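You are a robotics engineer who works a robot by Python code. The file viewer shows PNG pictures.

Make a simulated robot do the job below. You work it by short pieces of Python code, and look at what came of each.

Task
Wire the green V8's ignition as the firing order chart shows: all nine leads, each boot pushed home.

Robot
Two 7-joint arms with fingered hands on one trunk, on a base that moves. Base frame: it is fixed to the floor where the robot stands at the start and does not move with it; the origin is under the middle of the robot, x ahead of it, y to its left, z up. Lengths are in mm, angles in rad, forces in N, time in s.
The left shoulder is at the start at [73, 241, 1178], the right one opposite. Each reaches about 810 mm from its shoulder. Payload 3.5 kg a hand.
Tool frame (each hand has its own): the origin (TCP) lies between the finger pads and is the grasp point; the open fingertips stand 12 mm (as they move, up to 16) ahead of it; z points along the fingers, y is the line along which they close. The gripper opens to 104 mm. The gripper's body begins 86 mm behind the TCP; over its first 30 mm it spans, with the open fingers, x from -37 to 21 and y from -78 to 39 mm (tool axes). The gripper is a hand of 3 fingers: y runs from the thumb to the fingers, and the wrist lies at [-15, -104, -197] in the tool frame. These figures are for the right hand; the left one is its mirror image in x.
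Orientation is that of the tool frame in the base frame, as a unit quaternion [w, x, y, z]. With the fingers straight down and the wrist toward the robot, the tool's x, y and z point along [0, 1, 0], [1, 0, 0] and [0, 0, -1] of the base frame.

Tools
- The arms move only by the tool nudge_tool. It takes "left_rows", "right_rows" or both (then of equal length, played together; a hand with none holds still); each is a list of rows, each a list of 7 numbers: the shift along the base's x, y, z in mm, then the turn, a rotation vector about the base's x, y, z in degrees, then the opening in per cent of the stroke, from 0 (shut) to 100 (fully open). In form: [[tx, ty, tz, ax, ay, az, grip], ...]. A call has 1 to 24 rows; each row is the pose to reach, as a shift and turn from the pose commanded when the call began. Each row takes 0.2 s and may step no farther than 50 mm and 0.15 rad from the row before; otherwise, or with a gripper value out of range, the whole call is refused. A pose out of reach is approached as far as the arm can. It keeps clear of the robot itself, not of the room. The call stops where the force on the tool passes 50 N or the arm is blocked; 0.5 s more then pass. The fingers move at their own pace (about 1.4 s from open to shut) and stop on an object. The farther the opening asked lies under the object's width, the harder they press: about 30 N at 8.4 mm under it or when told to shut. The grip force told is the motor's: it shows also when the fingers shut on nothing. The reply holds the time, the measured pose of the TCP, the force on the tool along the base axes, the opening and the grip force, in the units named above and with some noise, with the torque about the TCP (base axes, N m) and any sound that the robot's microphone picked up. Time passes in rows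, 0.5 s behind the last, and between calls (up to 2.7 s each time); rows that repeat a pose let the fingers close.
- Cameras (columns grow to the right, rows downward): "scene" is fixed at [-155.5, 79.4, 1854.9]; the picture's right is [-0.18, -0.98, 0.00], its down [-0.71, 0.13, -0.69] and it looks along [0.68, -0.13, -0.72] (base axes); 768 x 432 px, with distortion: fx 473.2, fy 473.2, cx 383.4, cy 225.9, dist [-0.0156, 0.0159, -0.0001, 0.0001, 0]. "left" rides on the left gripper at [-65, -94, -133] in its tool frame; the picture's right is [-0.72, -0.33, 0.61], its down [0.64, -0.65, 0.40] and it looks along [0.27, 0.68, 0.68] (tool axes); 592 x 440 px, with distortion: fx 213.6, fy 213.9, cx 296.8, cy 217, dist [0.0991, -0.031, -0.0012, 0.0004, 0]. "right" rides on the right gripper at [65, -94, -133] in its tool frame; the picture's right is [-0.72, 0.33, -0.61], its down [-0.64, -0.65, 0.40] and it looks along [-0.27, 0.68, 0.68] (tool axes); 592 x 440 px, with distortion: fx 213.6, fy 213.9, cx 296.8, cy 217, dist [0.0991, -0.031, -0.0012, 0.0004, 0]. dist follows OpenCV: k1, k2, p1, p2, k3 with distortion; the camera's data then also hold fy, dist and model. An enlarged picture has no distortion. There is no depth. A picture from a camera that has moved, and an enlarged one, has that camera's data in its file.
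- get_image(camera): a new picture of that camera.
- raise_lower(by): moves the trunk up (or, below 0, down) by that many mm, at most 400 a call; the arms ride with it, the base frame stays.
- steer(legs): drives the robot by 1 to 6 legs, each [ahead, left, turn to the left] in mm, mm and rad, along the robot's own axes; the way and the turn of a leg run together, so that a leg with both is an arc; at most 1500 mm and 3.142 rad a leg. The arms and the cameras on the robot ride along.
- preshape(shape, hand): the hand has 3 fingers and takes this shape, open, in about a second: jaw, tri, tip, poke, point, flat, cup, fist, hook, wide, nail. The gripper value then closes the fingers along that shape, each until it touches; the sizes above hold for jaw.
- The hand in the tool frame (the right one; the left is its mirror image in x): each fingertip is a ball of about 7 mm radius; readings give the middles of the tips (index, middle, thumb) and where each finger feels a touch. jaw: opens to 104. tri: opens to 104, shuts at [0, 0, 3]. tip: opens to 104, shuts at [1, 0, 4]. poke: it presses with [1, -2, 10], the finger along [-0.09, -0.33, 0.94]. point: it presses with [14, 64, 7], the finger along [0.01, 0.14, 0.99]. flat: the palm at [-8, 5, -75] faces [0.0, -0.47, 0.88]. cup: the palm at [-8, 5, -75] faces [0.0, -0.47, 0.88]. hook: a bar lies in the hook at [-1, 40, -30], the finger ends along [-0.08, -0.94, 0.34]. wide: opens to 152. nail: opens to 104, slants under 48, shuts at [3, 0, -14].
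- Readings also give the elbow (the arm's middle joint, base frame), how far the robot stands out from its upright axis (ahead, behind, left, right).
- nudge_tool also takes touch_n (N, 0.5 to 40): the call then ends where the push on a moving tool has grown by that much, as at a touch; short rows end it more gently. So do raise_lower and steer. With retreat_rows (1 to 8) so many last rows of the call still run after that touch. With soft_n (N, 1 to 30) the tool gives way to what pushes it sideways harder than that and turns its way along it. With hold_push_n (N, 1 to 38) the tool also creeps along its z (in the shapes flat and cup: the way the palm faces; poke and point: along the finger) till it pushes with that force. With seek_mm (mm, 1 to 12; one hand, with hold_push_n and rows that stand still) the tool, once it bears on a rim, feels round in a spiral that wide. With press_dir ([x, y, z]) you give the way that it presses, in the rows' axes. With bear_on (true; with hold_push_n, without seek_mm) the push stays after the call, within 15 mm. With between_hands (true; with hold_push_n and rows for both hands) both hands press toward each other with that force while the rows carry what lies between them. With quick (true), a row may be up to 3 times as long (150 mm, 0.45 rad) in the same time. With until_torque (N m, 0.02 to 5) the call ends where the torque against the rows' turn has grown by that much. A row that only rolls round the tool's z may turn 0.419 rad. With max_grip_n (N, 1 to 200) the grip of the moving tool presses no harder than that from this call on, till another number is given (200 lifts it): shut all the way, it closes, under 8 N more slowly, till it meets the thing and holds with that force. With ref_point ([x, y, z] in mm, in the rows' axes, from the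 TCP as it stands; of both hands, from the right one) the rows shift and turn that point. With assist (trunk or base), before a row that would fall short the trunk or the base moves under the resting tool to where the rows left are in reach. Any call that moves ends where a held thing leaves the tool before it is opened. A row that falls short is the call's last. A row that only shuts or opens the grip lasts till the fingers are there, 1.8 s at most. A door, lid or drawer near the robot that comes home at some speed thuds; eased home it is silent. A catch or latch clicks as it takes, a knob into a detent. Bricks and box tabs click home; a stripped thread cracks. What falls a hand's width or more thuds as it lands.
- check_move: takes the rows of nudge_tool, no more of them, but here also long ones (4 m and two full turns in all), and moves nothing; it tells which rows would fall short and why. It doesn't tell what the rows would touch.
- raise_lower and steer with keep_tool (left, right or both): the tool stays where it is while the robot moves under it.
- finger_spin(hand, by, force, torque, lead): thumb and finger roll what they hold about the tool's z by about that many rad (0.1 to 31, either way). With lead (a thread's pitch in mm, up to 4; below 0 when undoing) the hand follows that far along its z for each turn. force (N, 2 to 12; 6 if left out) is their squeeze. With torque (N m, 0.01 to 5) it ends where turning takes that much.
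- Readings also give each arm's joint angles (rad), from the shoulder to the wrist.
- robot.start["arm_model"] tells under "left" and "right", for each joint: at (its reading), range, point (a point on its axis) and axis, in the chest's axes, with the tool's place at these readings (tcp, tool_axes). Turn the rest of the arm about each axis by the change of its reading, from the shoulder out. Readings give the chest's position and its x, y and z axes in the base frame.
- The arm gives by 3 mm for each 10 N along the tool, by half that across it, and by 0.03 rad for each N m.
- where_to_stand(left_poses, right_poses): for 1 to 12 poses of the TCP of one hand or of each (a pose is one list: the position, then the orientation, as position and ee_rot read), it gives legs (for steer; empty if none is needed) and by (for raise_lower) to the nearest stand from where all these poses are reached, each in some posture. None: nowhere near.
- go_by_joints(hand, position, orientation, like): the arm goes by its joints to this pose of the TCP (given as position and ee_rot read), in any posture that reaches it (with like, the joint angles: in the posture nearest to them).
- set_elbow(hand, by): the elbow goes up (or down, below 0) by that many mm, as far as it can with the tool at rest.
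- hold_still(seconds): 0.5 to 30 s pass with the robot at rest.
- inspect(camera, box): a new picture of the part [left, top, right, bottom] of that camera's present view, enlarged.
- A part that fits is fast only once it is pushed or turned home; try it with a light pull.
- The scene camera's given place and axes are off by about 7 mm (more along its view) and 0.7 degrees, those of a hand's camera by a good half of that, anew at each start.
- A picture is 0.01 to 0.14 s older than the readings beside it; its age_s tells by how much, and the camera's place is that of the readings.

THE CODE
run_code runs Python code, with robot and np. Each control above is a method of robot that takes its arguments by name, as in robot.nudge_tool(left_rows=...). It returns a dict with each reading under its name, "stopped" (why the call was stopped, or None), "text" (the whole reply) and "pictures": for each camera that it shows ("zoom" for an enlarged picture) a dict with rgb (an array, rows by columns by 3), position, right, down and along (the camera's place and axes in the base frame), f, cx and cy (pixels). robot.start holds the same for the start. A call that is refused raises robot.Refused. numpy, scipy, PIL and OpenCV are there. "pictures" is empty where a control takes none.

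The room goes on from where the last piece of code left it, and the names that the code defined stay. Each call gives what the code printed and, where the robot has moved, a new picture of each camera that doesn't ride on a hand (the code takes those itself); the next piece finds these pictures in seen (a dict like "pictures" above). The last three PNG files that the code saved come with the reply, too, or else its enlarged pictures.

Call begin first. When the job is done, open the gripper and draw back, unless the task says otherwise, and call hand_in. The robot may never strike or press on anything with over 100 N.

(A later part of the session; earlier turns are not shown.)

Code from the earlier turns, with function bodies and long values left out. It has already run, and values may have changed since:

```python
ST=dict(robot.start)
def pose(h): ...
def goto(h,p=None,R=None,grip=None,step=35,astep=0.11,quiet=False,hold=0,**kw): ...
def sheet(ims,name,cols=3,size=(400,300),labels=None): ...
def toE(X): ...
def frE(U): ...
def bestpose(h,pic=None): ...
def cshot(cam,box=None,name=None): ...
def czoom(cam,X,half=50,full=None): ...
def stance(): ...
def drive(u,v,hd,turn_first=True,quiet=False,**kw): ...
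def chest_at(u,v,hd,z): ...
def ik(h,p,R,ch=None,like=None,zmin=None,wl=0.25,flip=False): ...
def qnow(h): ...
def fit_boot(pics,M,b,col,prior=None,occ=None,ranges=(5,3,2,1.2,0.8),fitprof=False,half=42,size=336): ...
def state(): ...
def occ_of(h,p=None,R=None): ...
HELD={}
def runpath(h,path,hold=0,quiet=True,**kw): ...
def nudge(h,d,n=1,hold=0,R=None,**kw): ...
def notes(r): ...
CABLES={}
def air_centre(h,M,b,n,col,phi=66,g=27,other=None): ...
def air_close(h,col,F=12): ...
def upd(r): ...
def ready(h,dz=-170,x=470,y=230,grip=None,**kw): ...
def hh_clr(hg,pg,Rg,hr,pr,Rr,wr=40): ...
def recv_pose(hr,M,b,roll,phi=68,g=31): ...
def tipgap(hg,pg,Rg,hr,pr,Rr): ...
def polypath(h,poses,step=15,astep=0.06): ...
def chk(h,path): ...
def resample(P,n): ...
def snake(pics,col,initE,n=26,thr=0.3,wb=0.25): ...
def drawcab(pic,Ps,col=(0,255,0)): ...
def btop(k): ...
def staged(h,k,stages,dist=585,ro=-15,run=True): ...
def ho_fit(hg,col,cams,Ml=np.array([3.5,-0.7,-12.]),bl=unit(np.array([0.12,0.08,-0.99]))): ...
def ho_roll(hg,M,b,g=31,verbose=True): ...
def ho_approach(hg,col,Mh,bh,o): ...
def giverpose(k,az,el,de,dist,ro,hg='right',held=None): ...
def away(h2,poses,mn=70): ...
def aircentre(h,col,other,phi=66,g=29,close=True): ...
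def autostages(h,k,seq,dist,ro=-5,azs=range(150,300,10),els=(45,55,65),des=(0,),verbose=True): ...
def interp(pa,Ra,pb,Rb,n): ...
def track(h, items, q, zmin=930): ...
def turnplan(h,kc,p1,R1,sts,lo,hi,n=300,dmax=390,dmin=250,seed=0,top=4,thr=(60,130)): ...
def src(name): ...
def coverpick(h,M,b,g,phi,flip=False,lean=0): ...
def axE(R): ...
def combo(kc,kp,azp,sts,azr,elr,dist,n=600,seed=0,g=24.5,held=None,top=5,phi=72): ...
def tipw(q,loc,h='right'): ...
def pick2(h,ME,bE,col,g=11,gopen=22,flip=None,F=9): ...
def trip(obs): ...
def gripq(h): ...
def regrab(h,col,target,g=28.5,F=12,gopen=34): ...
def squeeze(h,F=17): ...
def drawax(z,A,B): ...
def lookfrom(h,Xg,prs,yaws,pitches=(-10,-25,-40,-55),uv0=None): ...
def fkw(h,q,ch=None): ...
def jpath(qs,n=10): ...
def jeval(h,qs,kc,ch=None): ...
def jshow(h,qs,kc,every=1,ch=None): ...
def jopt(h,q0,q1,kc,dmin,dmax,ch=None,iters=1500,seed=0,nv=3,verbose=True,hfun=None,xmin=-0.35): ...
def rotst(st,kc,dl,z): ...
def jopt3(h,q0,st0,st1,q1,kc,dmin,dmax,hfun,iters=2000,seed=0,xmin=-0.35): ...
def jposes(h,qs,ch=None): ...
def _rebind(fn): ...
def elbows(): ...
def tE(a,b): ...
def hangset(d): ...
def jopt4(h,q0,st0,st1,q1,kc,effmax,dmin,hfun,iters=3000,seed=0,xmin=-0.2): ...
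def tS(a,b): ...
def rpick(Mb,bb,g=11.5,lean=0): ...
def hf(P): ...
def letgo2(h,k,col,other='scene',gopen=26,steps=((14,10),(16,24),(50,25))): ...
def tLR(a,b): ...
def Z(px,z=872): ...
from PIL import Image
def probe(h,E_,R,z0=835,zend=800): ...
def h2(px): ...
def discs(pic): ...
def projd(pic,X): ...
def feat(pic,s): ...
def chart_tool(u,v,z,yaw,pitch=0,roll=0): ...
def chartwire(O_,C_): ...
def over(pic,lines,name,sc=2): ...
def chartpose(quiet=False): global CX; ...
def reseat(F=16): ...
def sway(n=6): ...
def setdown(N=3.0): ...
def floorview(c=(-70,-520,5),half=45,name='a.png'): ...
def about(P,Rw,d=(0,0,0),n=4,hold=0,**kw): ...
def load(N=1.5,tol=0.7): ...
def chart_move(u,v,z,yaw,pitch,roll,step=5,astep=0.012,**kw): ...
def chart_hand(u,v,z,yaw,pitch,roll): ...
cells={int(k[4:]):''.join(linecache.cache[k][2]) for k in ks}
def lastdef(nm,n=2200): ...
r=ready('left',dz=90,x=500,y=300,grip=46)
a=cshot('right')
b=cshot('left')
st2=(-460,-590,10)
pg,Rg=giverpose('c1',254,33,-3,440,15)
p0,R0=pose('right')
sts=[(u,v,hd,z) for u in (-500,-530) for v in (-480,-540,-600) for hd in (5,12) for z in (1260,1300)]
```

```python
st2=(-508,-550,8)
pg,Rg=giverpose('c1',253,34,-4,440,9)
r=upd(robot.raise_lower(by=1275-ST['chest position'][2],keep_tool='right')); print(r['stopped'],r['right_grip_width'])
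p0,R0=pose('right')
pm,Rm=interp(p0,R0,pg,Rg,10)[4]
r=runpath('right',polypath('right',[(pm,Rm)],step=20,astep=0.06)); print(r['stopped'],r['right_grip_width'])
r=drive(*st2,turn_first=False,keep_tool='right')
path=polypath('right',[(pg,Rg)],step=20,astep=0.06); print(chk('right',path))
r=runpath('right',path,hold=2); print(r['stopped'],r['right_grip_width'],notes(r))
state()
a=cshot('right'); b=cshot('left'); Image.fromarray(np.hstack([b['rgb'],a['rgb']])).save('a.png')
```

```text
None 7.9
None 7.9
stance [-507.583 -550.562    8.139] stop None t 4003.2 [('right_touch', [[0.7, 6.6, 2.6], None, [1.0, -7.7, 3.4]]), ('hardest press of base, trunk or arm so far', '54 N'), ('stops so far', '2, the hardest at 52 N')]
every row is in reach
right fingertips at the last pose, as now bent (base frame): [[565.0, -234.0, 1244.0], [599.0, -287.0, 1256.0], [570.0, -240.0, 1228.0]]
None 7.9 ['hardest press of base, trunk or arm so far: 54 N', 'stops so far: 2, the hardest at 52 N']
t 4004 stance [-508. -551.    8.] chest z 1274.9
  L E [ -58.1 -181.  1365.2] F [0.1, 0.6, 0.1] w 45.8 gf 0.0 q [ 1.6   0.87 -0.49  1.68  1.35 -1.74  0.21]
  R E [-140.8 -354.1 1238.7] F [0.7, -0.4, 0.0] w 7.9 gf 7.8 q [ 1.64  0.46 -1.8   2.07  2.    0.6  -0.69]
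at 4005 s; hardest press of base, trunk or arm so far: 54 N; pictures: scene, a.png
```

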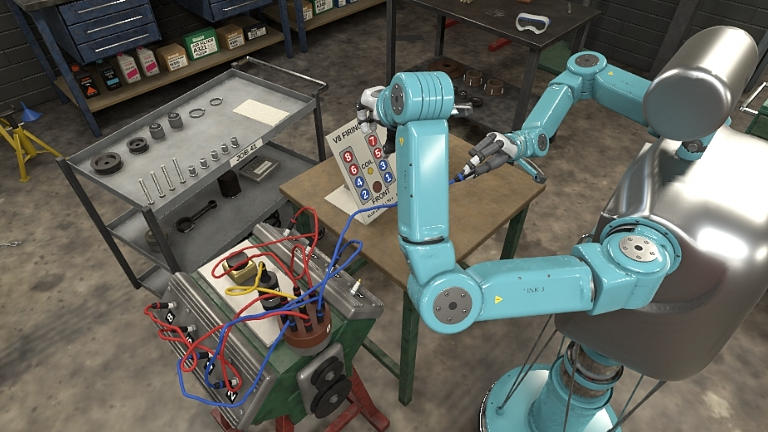

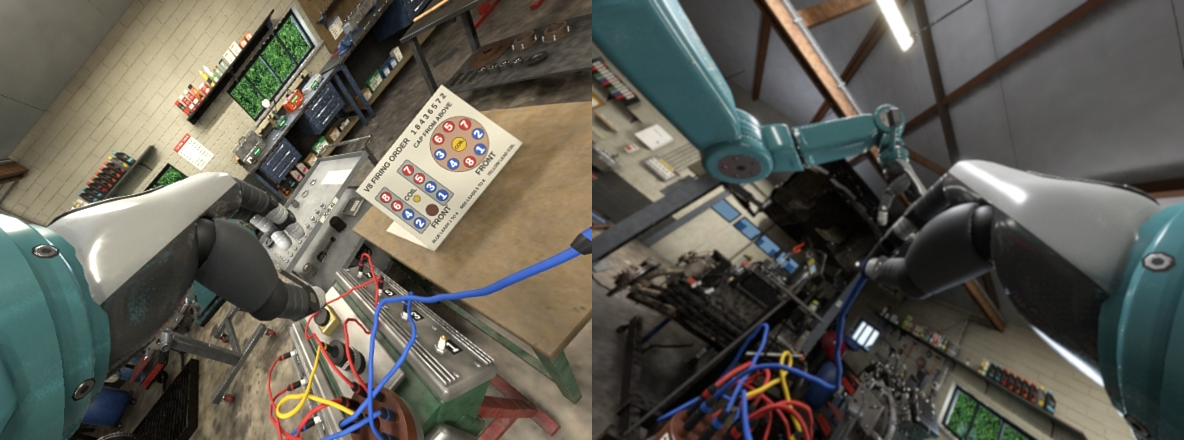

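```python
for nm in ('ho_fit','ho_approach','air_centre','ho_finish'): lastdef(nm,1500)
```

```text
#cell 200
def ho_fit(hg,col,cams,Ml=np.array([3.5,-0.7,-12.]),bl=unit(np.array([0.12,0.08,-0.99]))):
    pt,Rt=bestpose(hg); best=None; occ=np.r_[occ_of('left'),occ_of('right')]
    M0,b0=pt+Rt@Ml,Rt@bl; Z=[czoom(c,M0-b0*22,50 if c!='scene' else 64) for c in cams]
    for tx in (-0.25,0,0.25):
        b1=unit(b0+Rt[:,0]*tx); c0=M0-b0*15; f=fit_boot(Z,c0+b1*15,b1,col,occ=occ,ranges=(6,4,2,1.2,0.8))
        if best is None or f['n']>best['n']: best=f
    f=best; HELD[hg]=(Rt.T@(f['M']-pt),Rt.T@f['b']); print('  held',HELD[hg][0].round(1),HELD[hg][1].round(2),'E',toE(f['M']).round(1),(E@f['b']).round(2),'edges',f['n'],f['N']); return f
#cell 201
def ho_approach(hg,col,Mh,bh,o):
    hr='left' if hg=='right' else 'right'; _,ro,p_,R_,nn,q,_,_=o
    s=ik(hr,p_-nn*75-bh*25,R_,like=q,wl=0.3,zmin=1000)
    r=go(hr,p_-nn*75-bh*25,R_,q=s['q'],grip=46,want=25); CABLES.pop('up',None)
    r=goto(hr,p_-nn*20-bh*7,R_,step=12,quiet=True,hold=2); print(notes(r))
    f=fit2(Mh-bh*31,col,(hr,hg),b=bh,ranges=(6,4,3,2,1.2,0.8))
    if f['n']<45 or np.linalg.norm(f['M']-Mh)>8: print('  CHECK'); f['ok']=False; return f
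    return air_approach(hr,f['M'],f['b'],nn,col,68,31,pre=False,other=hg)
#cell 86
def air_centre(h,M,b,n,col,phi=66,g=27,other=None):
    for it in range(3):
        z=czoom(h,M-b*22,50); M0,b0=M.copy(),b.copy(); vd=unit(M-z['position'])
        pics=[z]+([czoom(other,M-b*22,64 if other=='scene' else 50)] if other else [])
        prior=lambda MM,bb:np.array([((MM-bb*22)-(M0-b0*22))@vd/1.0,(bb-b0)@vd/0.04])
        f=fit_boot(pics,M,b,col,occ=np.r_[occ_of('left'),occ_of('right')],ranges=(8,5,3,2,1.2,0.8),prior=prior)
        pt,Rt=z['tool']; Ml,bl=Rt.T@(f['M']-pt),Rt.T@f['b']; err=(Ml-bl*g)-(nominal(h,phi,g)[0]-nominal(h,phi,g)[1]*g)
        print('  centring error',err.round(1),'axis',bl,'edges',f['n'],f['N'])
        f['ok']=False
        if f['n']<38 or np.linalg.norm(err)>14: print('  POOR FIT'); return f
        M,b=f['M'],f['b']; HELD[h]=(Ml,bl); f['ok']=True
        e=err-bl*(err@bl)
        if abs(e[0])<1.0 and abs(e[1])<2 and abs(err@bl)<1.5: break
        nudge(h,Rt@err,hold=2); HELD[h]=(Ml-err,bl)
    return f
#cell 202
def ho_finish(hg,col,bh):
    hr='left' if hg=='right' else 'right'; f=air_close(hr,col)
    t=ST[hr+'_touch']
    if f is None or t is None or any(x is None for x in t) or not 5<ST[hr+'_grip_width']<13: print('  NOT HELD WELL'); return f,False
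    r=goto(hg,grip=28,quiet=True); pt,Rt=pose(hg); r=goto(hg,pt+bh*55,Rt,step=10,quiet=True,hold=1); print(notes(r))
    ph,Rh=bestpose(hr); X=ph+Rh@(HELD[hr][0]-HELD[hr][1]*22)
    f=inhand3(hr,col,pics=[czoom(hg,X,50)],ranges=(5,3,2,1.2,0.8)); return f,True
at 4005 s; hardest press of base, trunk or arm so far: 54 N; pictures: none, as the robot has not moved
```

```python
for nm in ('air_approach','align','insert'): lastdef(nm,1700)
```

```text
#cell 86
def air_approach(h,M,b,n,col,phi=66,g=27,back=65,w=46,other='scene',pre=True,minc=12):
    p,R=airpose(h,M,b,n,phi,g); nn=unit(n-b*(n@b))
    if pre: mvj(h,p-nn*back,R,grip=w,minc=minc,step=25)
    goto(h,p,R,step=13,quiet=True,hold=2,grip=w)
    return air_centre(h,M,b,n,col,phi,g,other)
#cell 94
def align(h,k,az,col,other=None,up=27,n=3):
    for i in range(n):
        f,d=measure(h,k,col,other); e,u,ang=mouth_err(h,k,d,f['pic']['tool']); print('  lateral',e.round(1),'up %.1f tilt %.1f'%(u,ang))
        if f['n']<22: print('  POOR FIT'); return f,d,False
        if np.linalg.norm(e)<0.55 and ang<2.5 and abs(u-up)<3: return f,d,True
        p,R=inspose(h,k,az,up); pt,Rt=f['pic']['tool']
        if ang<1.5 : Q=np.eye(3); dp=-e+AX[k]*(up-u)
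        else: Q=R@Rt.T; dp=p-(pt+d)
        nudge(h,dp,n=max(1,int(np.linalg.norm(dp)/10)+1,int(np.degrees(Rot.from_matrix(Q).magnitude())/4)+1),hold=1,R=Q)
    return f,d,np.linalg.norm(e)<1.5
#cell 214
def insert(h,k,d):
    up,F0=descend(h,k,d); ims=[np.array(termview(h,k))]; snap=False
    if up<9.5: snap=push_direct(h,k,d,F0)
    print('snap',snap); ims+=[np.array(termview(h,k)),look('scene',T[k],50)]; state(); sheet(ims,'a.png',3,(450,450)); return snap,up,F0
at 4005 s; hardest press of base, trunk or arm so far: 54 N; pictures: none, as the robot has not moved
```

```python
H0=HELD['right']
f=ho_fit('right','blue',('right','scene'),*H0)
Mh,bh=f['M'],f['b']
o=ho_roll('right',Mh,bh,g=25)
A=btop('c1'); B=toE(Mh-45*bh); bE_=(toE(Mh+bh*100)-toE(Mh))/100
pics=[cshot(c) for c in ('right','left','scene')]
init=np.array([A,A+[5,-15,45],[0,-110,1140],[-70,-200,1170],B-bE_*60,B])
S=snake(pics,'blue',init); print(np.round([toE(x) for x in S[::3]]))
sheet([drawcab(p,[S,CABLES['3']]) for p in pics]+f['ims'],'a.png',cols=3,size=(600,440))
```

```text
held [  6.2  -0.8 -15.6] [ 0.22  0.09 -0.97] E [-149.  -367.4 1242.6] [-0.4  -0.84  0.37] edges 69 80
  roll 10 clr -0.3 score 0.42 [ 0.5  0.7 -0.1  1.9  2.3 -1.1  0.4]
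  roll 0 clr -0.9 score 0.42 [ 0.6  0.7 -0.1  1.9  2.1 -1.3  0.7]
  roll -10 clr -3.0 score 0.42 [ 0.6  0.7 -0.1  1.8  2.1 -1.4  0.8]
  cable length 493 [[-40, -16, 997], [-34, -45, 1057], [-14, -95, 1094], [7, -145, 1119], [9, -179, 1142], [10, -198, 1135], [-8, -211, 1145], [-86, -259, 1201], [-129, -332, 1221]]
[[ -40.  -16.  997.]
 [ -34.  -45. 1057.]
 [ -14.  -95. 1094.]
 [   7. -145. 1119.]
 [   9. -179. 1142.]
 [  10. -198. 1135.]
 [  -8. -211. 1145.]
 [ -86. -259. 1201.]
 [-129. -332. 1221.]]
at 4005 s; hardest press of base, trunk or arm so far: 54 N; pictures: a.png
```

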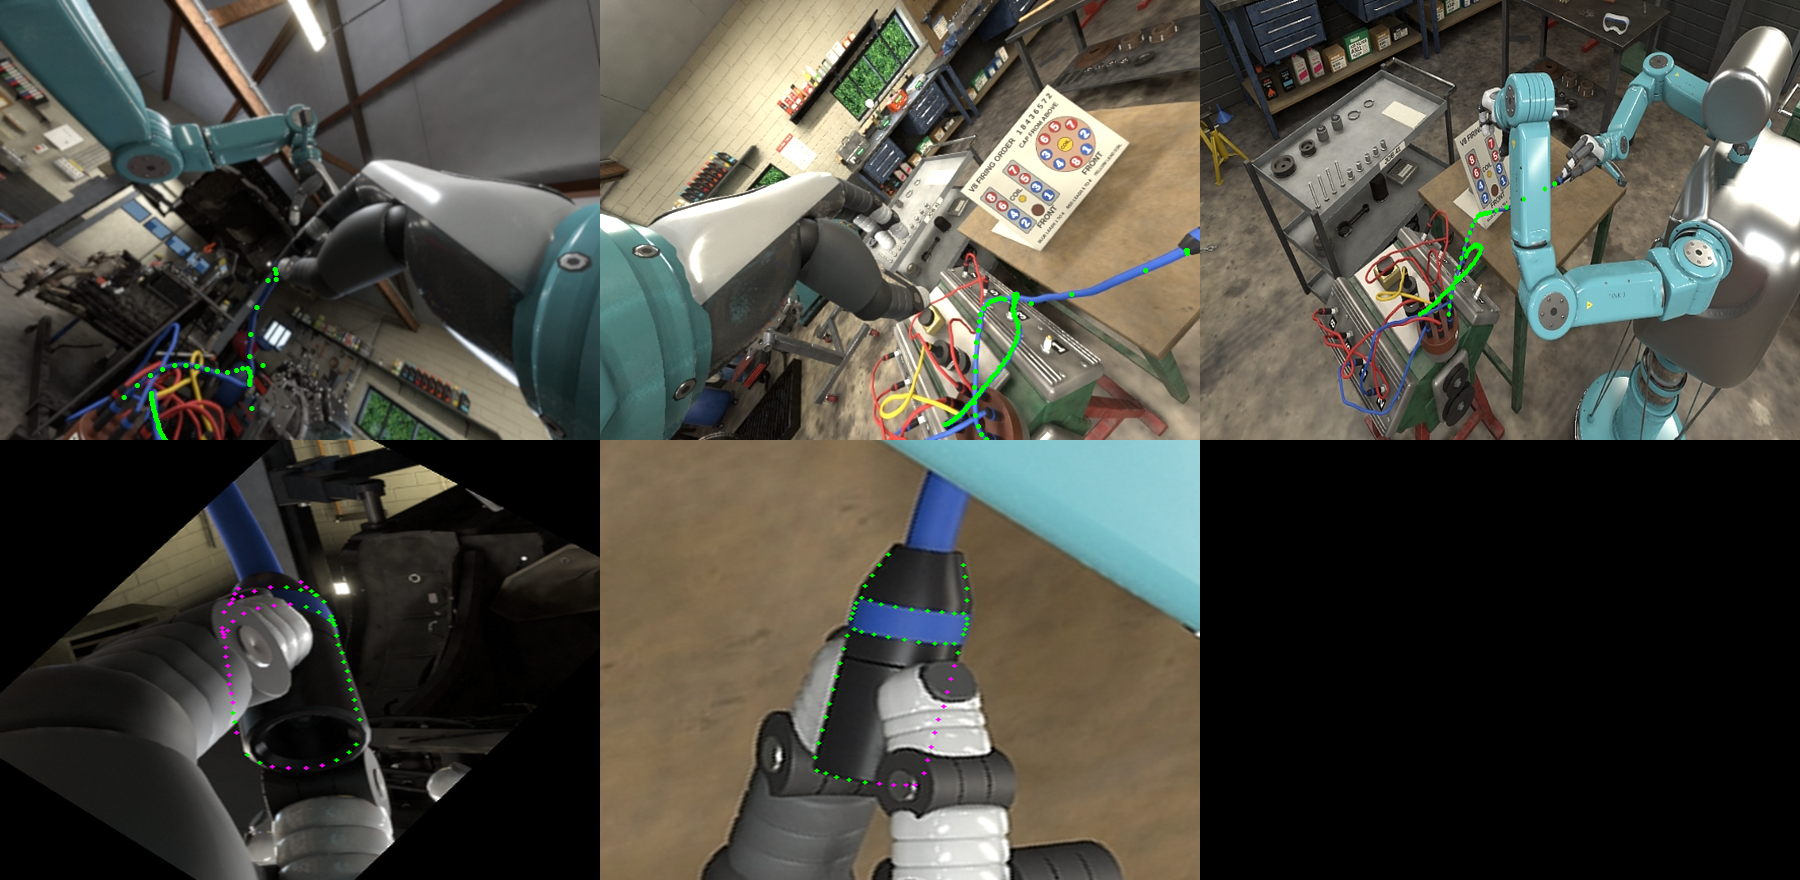

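```python
for nm in ('regrab','recv_pose','tipgap','air_close','nominal'): lastdef(nm,900)
pt,Rt=bestpose('right')
for g in (25,27,29,31):
    row=[]
    for ro in range(-40,61,10):
        p,R,nn=recv_pose('left',Mh,bh,ro,68,g)
        row.append((ro,round(float(min(hh_clr('right',pt,Rt,'left',p,R,17),hh_clr('right',pt,Rt,'left',p,R,46))),1),round(float(abs(R[:,1]@Rt[:,1])),1)))
    print(g,row)
```

```text
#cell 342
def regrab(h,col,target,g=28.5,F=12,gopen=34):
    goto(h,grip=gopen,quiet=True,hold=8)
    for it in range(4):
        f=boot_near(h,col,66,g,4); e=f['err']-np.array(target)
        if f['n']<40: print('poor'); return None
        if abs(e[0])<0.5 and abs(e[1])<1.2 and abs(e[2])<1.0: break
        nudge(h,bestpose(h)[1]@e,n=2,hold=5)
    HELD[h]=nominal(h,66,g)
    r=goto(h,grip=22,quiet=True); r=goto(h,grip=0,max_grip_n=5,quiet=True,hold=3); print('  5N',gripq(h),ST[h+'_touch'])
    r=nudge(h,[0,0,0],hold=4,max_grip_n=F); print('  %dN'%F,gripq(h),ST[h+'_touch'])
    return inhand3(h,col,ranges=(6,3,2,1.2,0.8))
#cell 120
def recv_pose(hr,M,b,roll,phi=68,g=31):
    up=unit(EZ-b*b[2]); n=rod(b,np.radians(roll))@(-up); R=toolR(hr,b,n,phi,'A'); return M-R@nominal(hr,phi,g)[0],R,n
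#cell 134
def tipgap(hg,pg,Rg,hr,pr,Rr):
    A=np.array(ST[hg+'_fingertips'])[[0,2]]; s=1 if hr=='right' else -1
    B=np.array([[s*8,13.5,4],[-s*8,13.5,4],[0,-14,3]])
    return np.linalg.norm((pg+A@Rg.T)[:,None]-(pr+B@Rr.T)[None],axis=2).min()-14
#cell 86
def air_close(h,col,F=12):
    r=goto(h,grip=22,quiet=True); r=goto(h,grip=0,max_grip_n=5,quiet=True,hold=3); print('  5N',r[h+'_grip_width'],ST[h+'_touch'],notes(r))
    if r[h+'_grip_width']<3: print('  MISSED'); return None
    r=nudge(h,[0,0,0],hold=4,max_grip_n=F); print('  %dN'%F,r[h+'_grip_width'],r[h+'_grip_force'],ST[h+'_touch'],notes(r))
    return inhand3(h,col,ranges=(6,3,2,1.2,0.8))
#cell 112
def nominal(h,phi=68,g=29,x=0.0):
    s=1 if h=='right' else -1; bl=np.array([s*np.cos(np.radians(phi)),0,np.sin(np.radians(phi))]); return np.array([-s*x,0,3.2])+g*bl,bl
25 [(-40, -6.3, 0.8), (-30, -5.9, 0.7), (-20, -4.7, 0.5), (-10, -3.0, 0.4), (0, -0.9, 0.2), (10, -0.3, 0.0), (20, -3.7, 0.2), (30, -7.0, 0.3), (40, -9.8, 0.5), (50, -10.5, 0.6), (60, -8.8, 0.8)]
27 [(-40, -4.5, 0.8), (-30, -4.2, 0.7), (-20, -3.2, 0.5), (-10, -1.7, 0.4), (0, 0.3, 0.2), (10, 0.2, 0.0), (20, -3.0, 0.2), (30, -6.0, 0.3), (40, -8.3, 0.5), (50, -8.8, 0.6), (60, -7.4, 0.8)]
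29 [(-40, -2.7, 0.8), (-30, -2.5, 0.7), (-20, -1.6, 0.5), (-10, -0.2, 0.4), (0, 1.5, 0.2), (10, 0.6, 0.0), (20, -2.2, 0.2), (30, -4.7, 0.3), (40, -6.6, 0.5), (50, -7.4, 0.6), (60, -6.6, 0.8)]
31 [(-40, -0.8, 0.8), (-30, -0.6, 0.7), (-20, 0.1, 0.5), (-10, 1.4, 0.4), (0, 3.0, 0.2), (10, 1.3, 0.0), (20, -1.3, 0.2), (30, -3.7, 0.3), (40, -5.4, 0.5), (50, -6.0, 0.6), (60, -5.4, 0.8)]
at 4005 s; hardest press of base, trunk or arm so far: 54 N; pictures: none, as the robot has not moved
```

```python
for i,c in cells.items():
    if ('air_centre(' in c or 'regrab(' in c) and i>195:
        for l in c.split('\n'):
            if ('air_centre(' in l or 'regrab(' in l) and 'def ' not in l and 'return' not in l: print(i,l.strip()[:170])
for nm in ('descend','push_direct','letgo2'): lastdef(nm,1300)
```

```text
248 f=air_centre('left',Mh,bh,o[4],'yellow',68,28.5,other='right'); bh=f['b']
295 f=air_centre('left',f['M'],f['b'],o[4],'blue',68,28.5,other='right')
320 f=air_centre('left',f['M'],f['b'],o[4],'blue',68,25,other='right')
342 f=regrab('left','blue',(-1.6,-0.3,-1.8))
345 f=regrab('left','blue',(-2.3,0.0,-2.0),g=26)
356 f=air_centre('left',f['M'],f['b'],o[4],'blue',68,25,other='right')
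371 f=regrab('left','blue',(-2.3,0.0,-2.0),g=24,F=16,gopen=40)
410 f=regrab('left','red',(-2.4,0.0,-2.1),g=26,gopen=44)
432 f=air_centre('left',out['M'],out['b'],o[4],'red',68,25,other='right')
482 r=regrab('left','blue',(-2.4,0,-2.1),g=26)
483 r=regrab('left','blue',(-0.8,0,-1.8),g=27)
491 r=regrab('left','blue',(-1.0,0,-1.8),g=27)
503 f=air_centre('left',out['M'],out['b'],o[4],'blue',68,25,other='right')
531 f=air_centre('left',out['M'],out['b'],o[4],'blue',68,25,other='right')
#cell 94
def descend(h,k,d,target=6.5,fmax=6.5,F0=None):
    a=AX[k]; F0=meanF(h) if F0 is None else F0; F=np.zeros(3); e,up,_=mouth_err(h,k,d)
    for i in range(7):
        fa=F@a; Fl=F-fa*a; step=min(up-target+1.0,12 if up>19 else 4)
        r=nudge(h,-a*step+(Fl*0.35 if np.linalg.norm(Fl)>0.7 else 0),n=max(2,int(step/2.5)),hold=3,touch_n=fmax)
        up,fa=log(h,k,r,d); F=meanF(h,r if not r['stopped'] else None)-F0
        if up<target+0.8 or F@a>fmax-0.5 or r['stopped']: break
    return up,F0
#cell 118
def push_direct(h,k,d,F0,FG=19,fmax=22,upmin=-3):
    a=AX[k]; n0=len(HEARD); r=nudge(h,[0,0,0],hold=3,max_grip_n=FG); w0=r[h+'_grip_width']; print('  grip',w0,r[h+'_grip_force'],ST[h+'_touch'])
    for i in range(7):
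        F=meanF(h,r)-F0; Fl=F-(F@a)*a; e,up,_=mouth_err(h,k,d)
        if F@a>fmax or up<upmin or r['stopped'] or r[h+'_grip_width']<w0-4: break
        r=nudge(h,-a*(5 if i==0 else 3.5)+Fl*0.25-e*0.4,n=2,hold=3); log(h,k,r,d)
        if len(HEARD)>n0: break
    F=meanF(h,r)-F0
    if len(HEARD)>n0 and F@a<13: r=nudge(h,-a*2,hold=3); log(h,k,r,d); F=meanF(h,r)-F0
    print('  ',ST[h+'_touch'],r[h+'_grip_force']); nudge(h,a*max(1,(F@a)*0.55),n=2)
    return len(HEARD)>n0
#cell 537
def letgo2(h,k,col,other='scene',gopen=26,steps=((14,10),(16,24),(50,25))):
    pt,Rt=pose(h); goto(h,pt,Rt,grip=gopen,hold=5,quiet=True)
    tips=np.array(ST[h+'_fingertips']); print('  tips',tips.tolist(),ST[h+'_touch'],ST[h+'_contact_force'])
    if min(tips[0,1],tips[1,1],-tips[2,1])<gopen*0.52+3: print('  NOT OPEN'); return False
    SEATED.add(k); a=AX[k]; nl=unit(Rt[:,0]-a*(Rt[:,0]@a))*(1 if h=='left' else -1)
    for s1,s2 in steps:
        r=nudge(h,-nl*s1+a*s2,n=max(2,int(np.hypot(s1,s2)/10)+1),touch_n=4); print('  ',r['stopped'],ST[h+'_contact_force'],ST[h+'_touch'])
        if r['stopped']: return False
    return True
at 4005 s; hardest press of base, trunk or arm so far: 54 N; pictures: none, as the robot has not moved
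```

```python
CABLES['up']=resample(np.array([frE(x) for x in [A,[-34,-45,1057],[-14,-95,1094],[7,-145,1119],[9,-185,1140],[-12,-215,1148],[-86,-265,1198],B]]),26)
p_,R_,nn_=recv_pose('left',Mh,bh,3,68,31); s_=ik('left',p_,R_,zmin=1000,like=QR*1.0,wl=0.03)
o=(0,3,p_,R_,nn_,s_['q'],0,s_['score']); print(np.round(s_['q'],2),s_['score'],toE(p_))
f=ho_approach('right','blue',Mh,bh,o)
state(); print(ST['right_touch'],ST['left_touch'])
pl,Rl=bestpose('left'); pr,Rr=bestpose('right'); print('hh',hh_clr('right',pr,Rr,'left',pl,Rl,10), tipgap('right',pr,Rr,'left',pl,Rl))
```

```text
[ 0.53  0.65 -0.07  1.85  2.16 -1.27  0.59] 0.4219619479849394 [-135.394 -338.37  1231.197]
['hardest press of base, trunk or arm so far: 54 N', 'stops so far: 2, the hardest at 52 N']
boot at E [-149.5 -366.1 1244.4] axis E [-0.412 -0.824  0.39 ] edges 58 66
  centring error [-0.9 -1.9 -0.4] axis [-0.378  0.006  0.926] edges 61 70
t 4011 stance [-508. -551.    8.] chest z 1274.8
  L E [-134.2 -338.3 1231.9] F [-0.2, 0.3, 0.4] w 45.8 gf 0.1 q [ 0.54  0.61 -0.06  1.81  2.17 -1.31  0.59]
  R E [-141.2 -355.  1238.4] F [-0.2, -0.3, 0.5] w 7.9 gf 7.8 q [ 1.64  0.46 -1.8   2.07  2.    0.6  -0.69]
[[1.3, 6.9, 3.1], None, [0.5, -8.2, 2.9]] None
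hh 1.6414176770223028 4.027258033504037
at 4011 s; hardest press of base, trunk or arm so far: 54 N; pictures: scene, 5476_zoom.png, 5479_zoom.png, 5481_zoom.png
```

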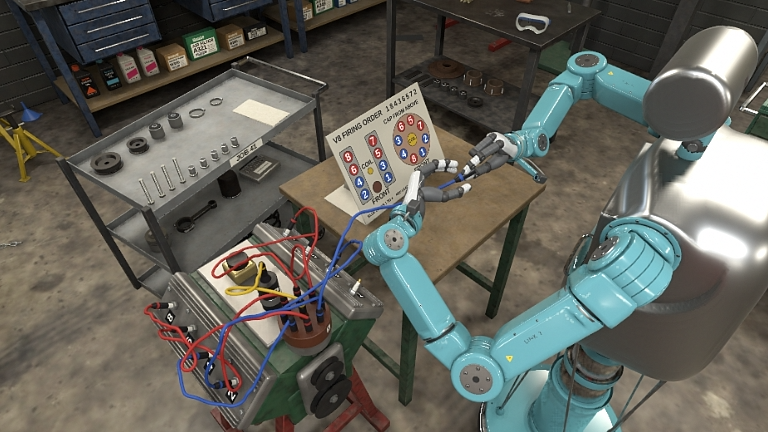

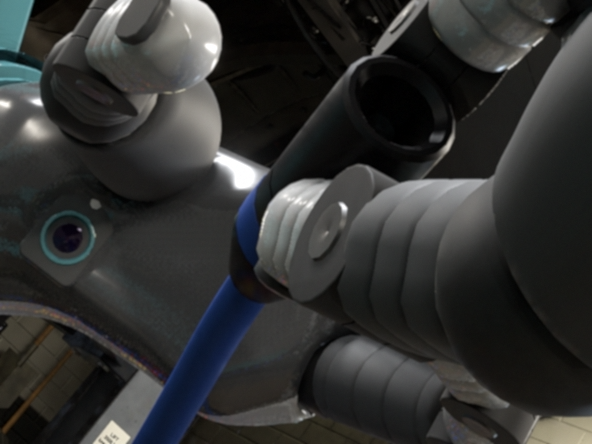

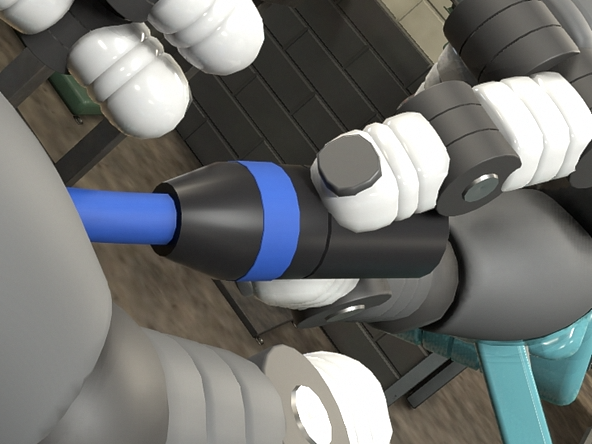

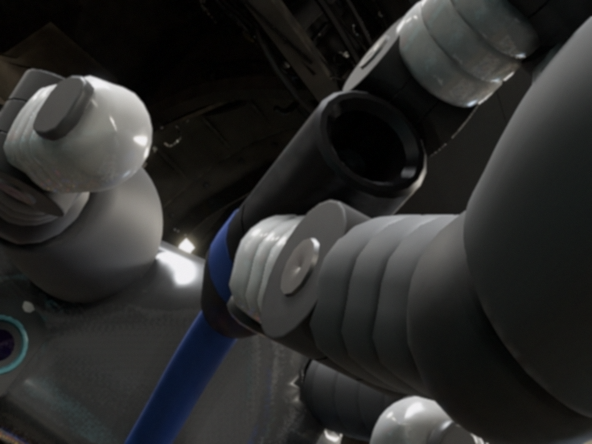

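```python
pl,Rl=bestpose('left')
nudge('left',Rl@np.array([-0.7,-1.5,0])+f['b']*1.2,hold=3)
f=air_centre('left',f['M'],f['b'],o[4],'blue',68,29.5,other='right')
pl,Rl=bestpose('left'); pr,Rr=bestpose('right'); print('hh',hh_clr('right',pr,Rr,'left',pl,Rl,10), tipgap('right',pr,Rr,'left',pl,Rl))
if f['ok']:
    f2=air_close('left','blue',F=10)
    print(HELD['left'],ST['left_touch'],ST['right_touch']); state()
    X=f['M']-f['b']*22
    sheet([Image.fromarray(czoom(c,X,50)['rgb']) for c in ('left','right','scene')],'a.png',cols=3,size=(592,440))
```

```text
centring error [-0.  -0.2 -0.6] axis [-0.367  0.011  0.93 ] edges 63 72
hh -0.7283425156186727 1.711864008615665
  5N 11.1 [[-5.6, 7.5, 5.8], [7.2, 6.9, 3.3], [-0.3, -6.7, 3.2]] ['hardest press of base, trunk or arm so far: 54 N', 'stops so far: 2, the hardest at 52 N']
  10N 9.5 9.7 [[-5.8, 7.4, 5.1], [5.9, 8.3, 2.5], [0.5, -6.9, 2.9]] ['hardest press of base, trunk or arm so far: 54 N', 'stops so far: 2, the hardest at 52 N']
  left mouth [-10.7  -0.1  30.2] axis [-0.36  -0.018  0.933] held at s=29.0 c [-0.3  0.5  3.1] edges 27 31 moved 0.3 mm 1.7 deg
(array([-10.718,  -0.058,  30.155]), array([-0.36 , -0.018,  0.933])) [[-5.8, 7.4, 5.1], [5.9, 8.3, 2.5], [0.5, -6.9, 2.9]] [[0.5, 7.3, 3.4], None, [-0.2, -7.5, 2.9]]
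t 4016 stance [-508. -551.    8.] chest z 1274.8
  L E [-136.  -338.4 1234.6] F [0.2, -0.5, 0.5] w 9.5 gf 9.7 q [ 0.53  0.61 -0.05  1.82  2.17 -1.3   0.59]
  R E [-141.2 -355.  1238.3] F [-0.6, 1.4, -0.8] w 7.9 gf 8.0 q [ 1.64  0.46 -1.8   2.07  2.    0.6  -0.69]
at 4016 s; hardest press of base, trunk or arm so far: 54 N; pictures: scene, a.png
```

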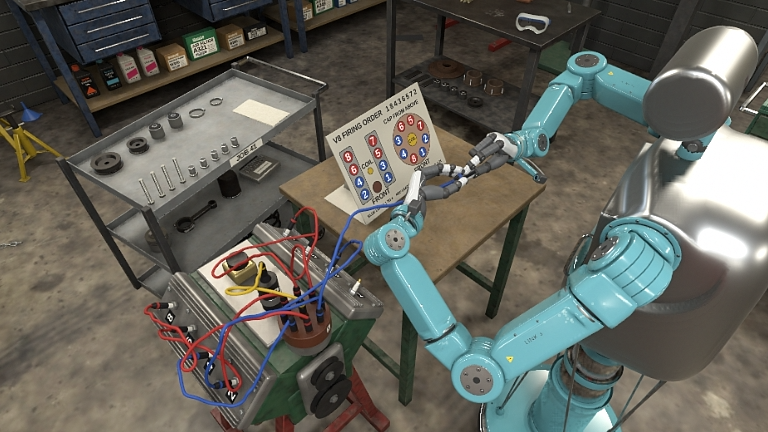

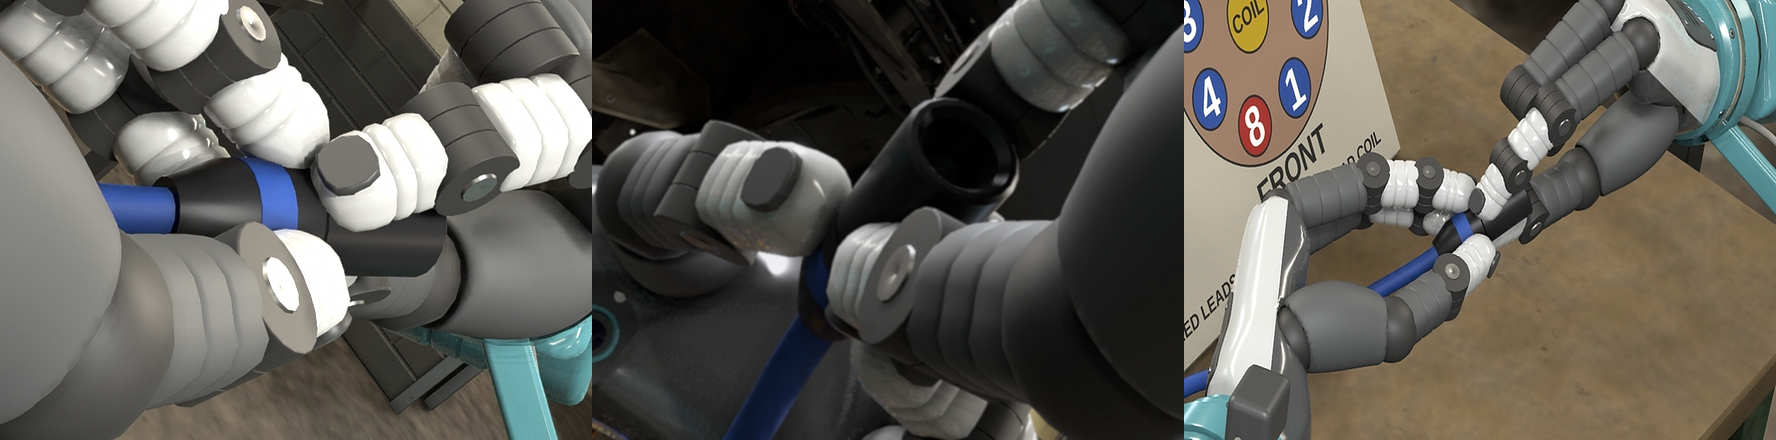

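```python
r=goto('right',grip=26,quiet=True,hold=4); print(r['right_grip_width'],ST['right_touch'],ST['left_touch'],ST['left_grip_width'])
bh=f['b']
r=nudge('right',bh*10,n=3,hold=4); print(notes(r),ST['right_touch'],ST['left_touch'],ST['left_grip_width'])
pl,Rl=bestpose('left'); M0=pl+Rl@HELD['left'][0]; b0=Rl@HELD['left'][1]
Z=[czoom(c,M0-b0*22,50 if c!='scene' else 64) for c in ('right','left')]
f3=fit_boot(Z,M0,b0,'blue',occ=np.r_[occ_of('left'),occ_of('right')],ranges=(5,3,2,1.2,0.8))
pr,Rr=bestpose('right'); Ml,bl=Rr.T@(f3['M']-pr),Rr.T@f3['b']
print('in right',Ml.round(1),bl.round(2),'n',f3['n'],f3['N'],'point at 9mm',(Ml-9*bl).round(1),'left',(Rl.T@(f3['M']-pl)).round(1),(Rl.T@f3['b']).round(2))
print(ST['right_fingertips'])
sheet(f3['ims'],'a.png',cols=2,size=(592,440))
```

```text
28.4 None [[-6.6, 6.7, 4.8], [7.4, 7.2, 3.6], [-0.1, -7.4, 3.0]] 9.6
['hardest press of base, trunk or arm so far: 54 N', 'stops so far: 2, the hardest at 52 N'] None [[-5.9, 6.6, 5.0], [7.0, 7.4, 3.0], [0.1, -7.3, 2.7]] 9.6
in right [ 5.7  1.  -3.2] [ 0.24  0.06 -0.97] n 60 71 point at 9mm [3.6 0.4 5.6] left [-9.6 -0.5 30.1] [-0.32  0.01  0.95]
[[-0.1, 20.1, 4.6], [-8.4, -3.9, -47.7], [0.1, -21.6, 2.6]]
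at 4020 s; hardest press of base, trunk or arm so far: 54 N; pictures: scene, a.png
```

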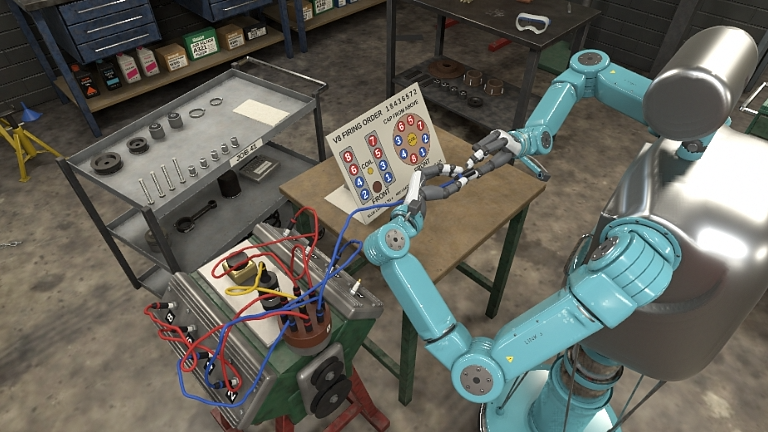

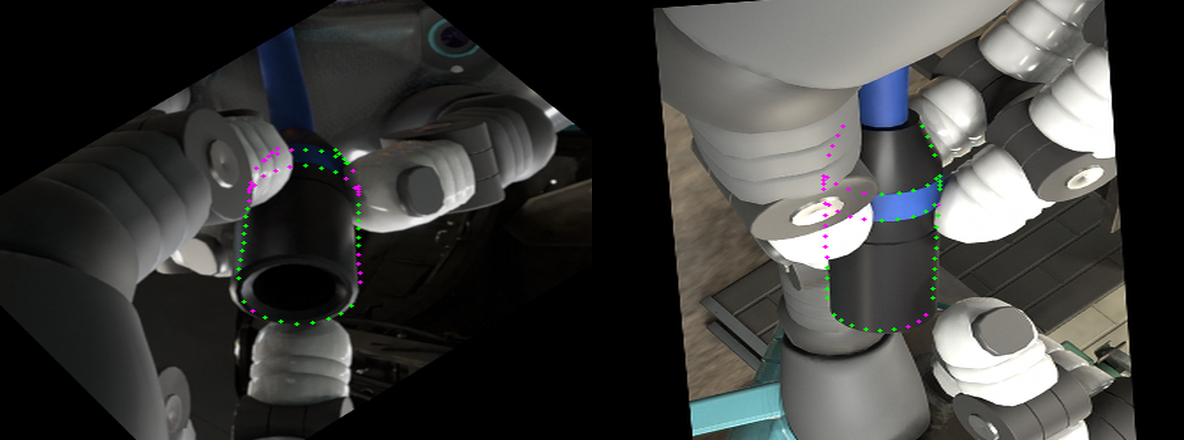

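```python
e=(Ml-10.5*bl)-np.array([1.3,0,3.2]); print(e)
r=nudge('right',Rr@e,n=2,hold=4)
r=goto('right',grip=18,quiet=True); r=goto('right',grip=0,max_grip_n=5,quiet=True,hold=3); print('5N',r['right_grip_width'],ST['right_touch'],ST['right_contact_force'])
r=nudge('right',[0,0,0],hold=4,max_grip_n=8); print('8N',r['right_grip_width'],ST['right_touch'],ST['right_contact_force'],ST['right_fingertips'])
print(ST['left_touch'],ST['left_grip_width'],ST['left_contact_force'])
pl,Rl=bestpose('left'); M0=pl+Rl@HELD['left'][0]; b0=Rl@HELD['left'][1]
Z=[czoom(c,M0-b0*22,50 if c!='scene' else 64) for c in ('right','left','scene')]
f3=fit_boot(Z[:2],f3['M'],f3['b'],'blue',occ=np.r_[occ_of('left'),occ_of('right')],ranges=(5,3,2,1.2,0.8))
pr,Rr=bestpose('right'); Ml,bl=Rr.T@(f3['M']-pr),Rr.T@f3['b']
print('in right',Ml.round(1),bl.round(2),'n',f3['n'],f3['N'],'axis at tips',(Ml-bl*(Ml[2]-3.2)/bl[2]).round(1))
sheet(f3['ims']+[Image.fromarray(Z[2]['rgb'])],'a.png',cols=3,size=(592,440))
```

```text
[1.946 0.352 3.823]
5N 13.4 [[1.4, 7.3, 3.4], None, [-0.6, -7.6, 3.6]] [0.5, -0.4, -0.5]
8N 13.1 [[0.9, 6.1, 2.7], None, [0.6, -7.2, 2.6]] [-0.4, -0.6, 0.0] [[1.0, 11.8, 4.2], [-8.0, -2.2, -57.9], [-0.8, -14.0, 1.7]]
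[[-6.0, 6.5, 4.6], [6.0, 7.4, 3.3], [0.5, -6.7, 2.5]] 8.0 [0.8, -0.3, 0.8]
in right [ 3.   0.3 -8.8] [ 0.21  0.04 -0.98] n 50 56 axis at tips [ 0.4 -0.2  3.2]
at 4025 s; hardest press of base, trunk or arm so far: 54 N; pictures: scene, a.png
```

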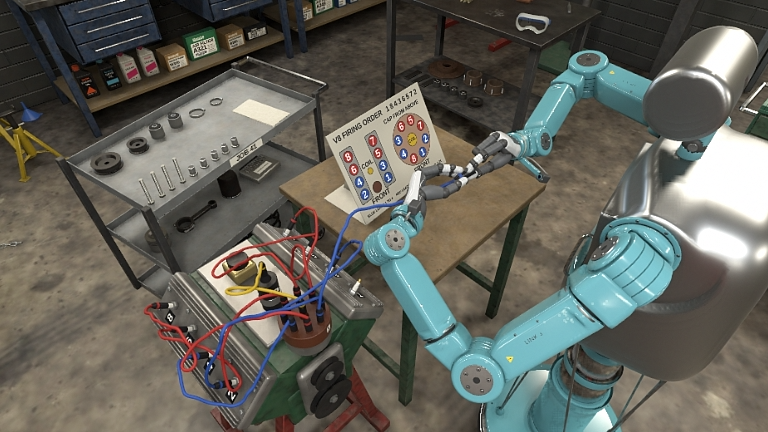

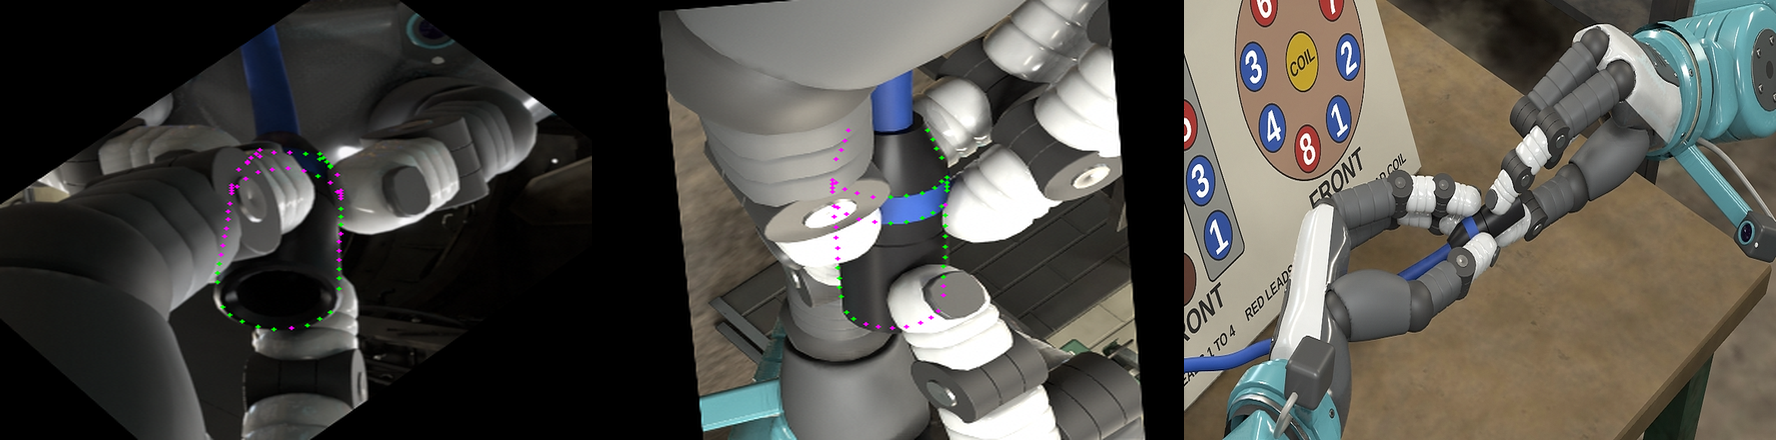

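```python
HELD['right']=(Ml,bl)
r=goto('left',grip=40,quiet=True,hold=6); print(r['left_grip_width'],ST['left_touch'],ST['right_touch'],ST['right_grip_width'])
pr,Rr=bestpose('right'); Mh,bh=pr+Rr@Ml,Rr@bl
f=air_centre('left',Mh,bh,o[4],'blue',68,25,other='right')
pl,Rl=bestpose('left'); pr,Rr=bestpose('right'); print('hh',hh_clr('right',pr,Rr,'left',pl,Rl,10), tipgap('right',pr,Rr,'left',pl,Rl), ST['right_touch'],ST['right_grip_width'])
print('in right',(Rr.T@(f['M']-pr)).round(1),(Rr.T@f['b']).round(2))
sheet(f['ims'],'a.png',cols=2,size=(592,440))
```

```text
38.3 None [[1.2, 7.4, 3.1], None, [0.0, -7.7, 2.7]] 13.1
  centring error [-1.1  1.   4.9] axis [-0.323  0.02   0.946] edges 69 80
  centring error [-0.2  0.5  1.3] axis [-0.352 -0.004  0.936] edges 74 79
hh 1.1884037437326844 4.9008027349012835 [[0.6, 6.7, 3.3], None, [0.2, -8.1, 3.4]] 13.1
in right [ 3.8 -0.1 -9.7] [ 0.24  0.09 -0.97]
at 4028 s; hardest press of base, trunk or arm so far: 54 N; pictures: scene, a.png
```

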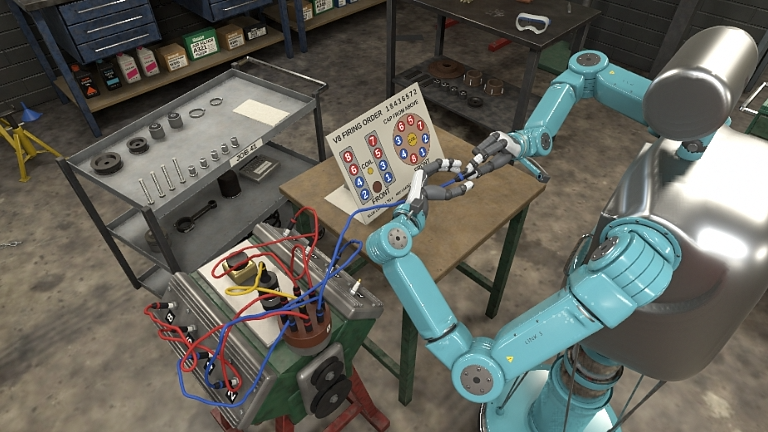

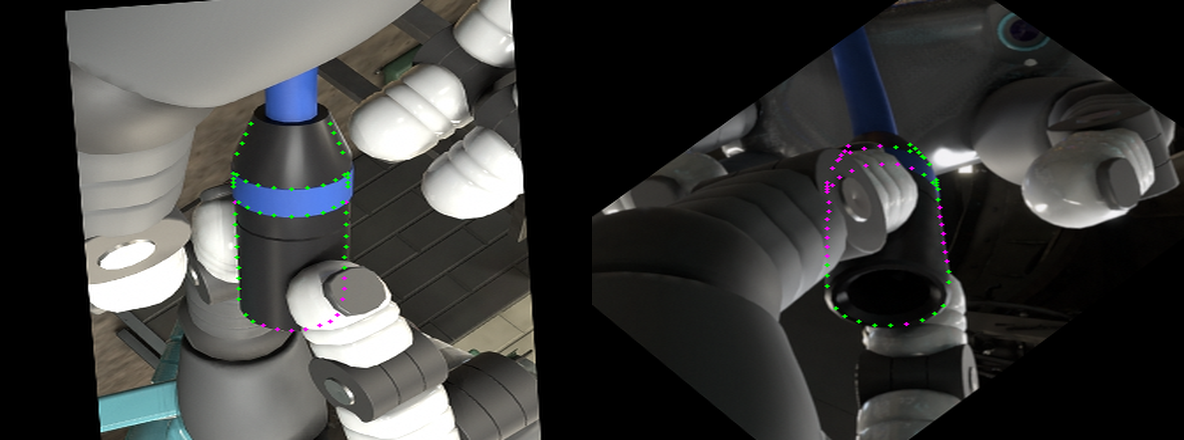

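```python
nudge('left',f['b']*1.2,hold=2)
for nm in ('turnplan','cabletrace','inspose'): lastdef(nm,1500)
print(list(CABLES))
```

```text
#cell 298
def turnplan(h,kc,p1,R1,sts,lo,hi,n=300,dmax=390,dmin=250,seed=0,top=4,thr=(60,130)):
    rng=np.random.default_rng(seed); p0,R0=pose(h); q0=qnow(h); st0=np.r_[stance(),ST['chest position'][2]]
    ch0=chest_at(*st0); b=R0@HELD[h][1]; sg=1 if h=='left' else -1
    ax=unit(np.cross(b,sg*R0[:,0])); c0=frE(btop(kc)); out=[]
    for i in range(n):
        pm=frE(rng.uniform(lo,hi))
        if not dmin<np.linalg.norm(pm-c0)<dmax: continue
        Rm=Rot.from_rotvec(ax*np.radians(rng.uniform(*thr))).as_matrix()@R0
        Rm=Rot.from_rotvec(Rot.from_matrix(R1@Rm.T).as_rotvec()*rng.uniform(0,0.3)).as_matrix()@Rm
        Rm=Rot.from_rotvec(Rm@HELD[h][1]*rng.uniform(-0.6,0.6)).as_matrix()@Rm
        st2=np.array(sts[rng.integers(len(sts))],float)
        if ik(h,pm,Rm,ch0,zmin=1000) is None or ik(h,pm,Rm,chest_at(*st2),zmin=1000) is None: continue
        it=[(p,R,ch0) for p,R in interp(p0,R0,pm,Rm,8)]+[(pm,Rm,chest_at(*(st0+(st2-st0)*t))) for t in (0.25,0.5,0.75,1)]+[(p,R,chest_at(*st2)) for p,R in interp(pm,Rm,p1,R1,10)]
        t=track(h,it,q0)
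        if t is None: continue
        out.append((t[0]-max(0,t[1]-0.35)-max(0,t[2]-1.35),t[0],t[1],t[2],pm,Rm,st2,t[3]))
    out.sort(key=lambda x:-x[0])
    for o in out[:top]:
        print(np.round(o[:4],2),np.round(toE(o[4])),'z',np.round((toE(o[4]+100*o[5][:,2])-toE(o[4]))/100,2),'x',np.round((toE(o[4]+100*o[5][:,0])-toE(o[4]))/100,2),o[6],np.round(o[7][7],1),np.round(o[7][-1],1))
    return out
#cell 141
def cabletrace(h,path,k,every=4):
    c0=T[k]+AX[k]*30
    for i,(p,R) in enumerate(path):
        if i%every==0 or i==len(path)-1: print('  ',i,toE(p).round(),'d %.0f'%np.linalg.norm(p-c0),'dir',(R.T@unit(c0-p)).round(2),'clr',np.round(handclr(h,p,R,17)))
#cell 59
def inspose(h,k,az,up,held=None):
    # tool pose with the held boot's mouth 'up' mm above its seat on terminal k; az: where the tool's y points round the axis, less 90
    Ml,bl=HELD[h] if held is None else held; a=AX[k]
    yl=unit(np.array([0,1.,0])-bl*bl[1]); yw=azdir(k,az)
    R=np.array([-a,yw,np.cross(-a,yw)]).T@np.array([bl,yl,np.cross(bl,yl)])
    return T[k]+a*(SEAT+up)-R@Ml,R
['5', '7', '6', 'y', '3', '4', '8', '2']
at 4029 s; hardest press of base, trunk or arm so far: 54 N; pictures: scene
```

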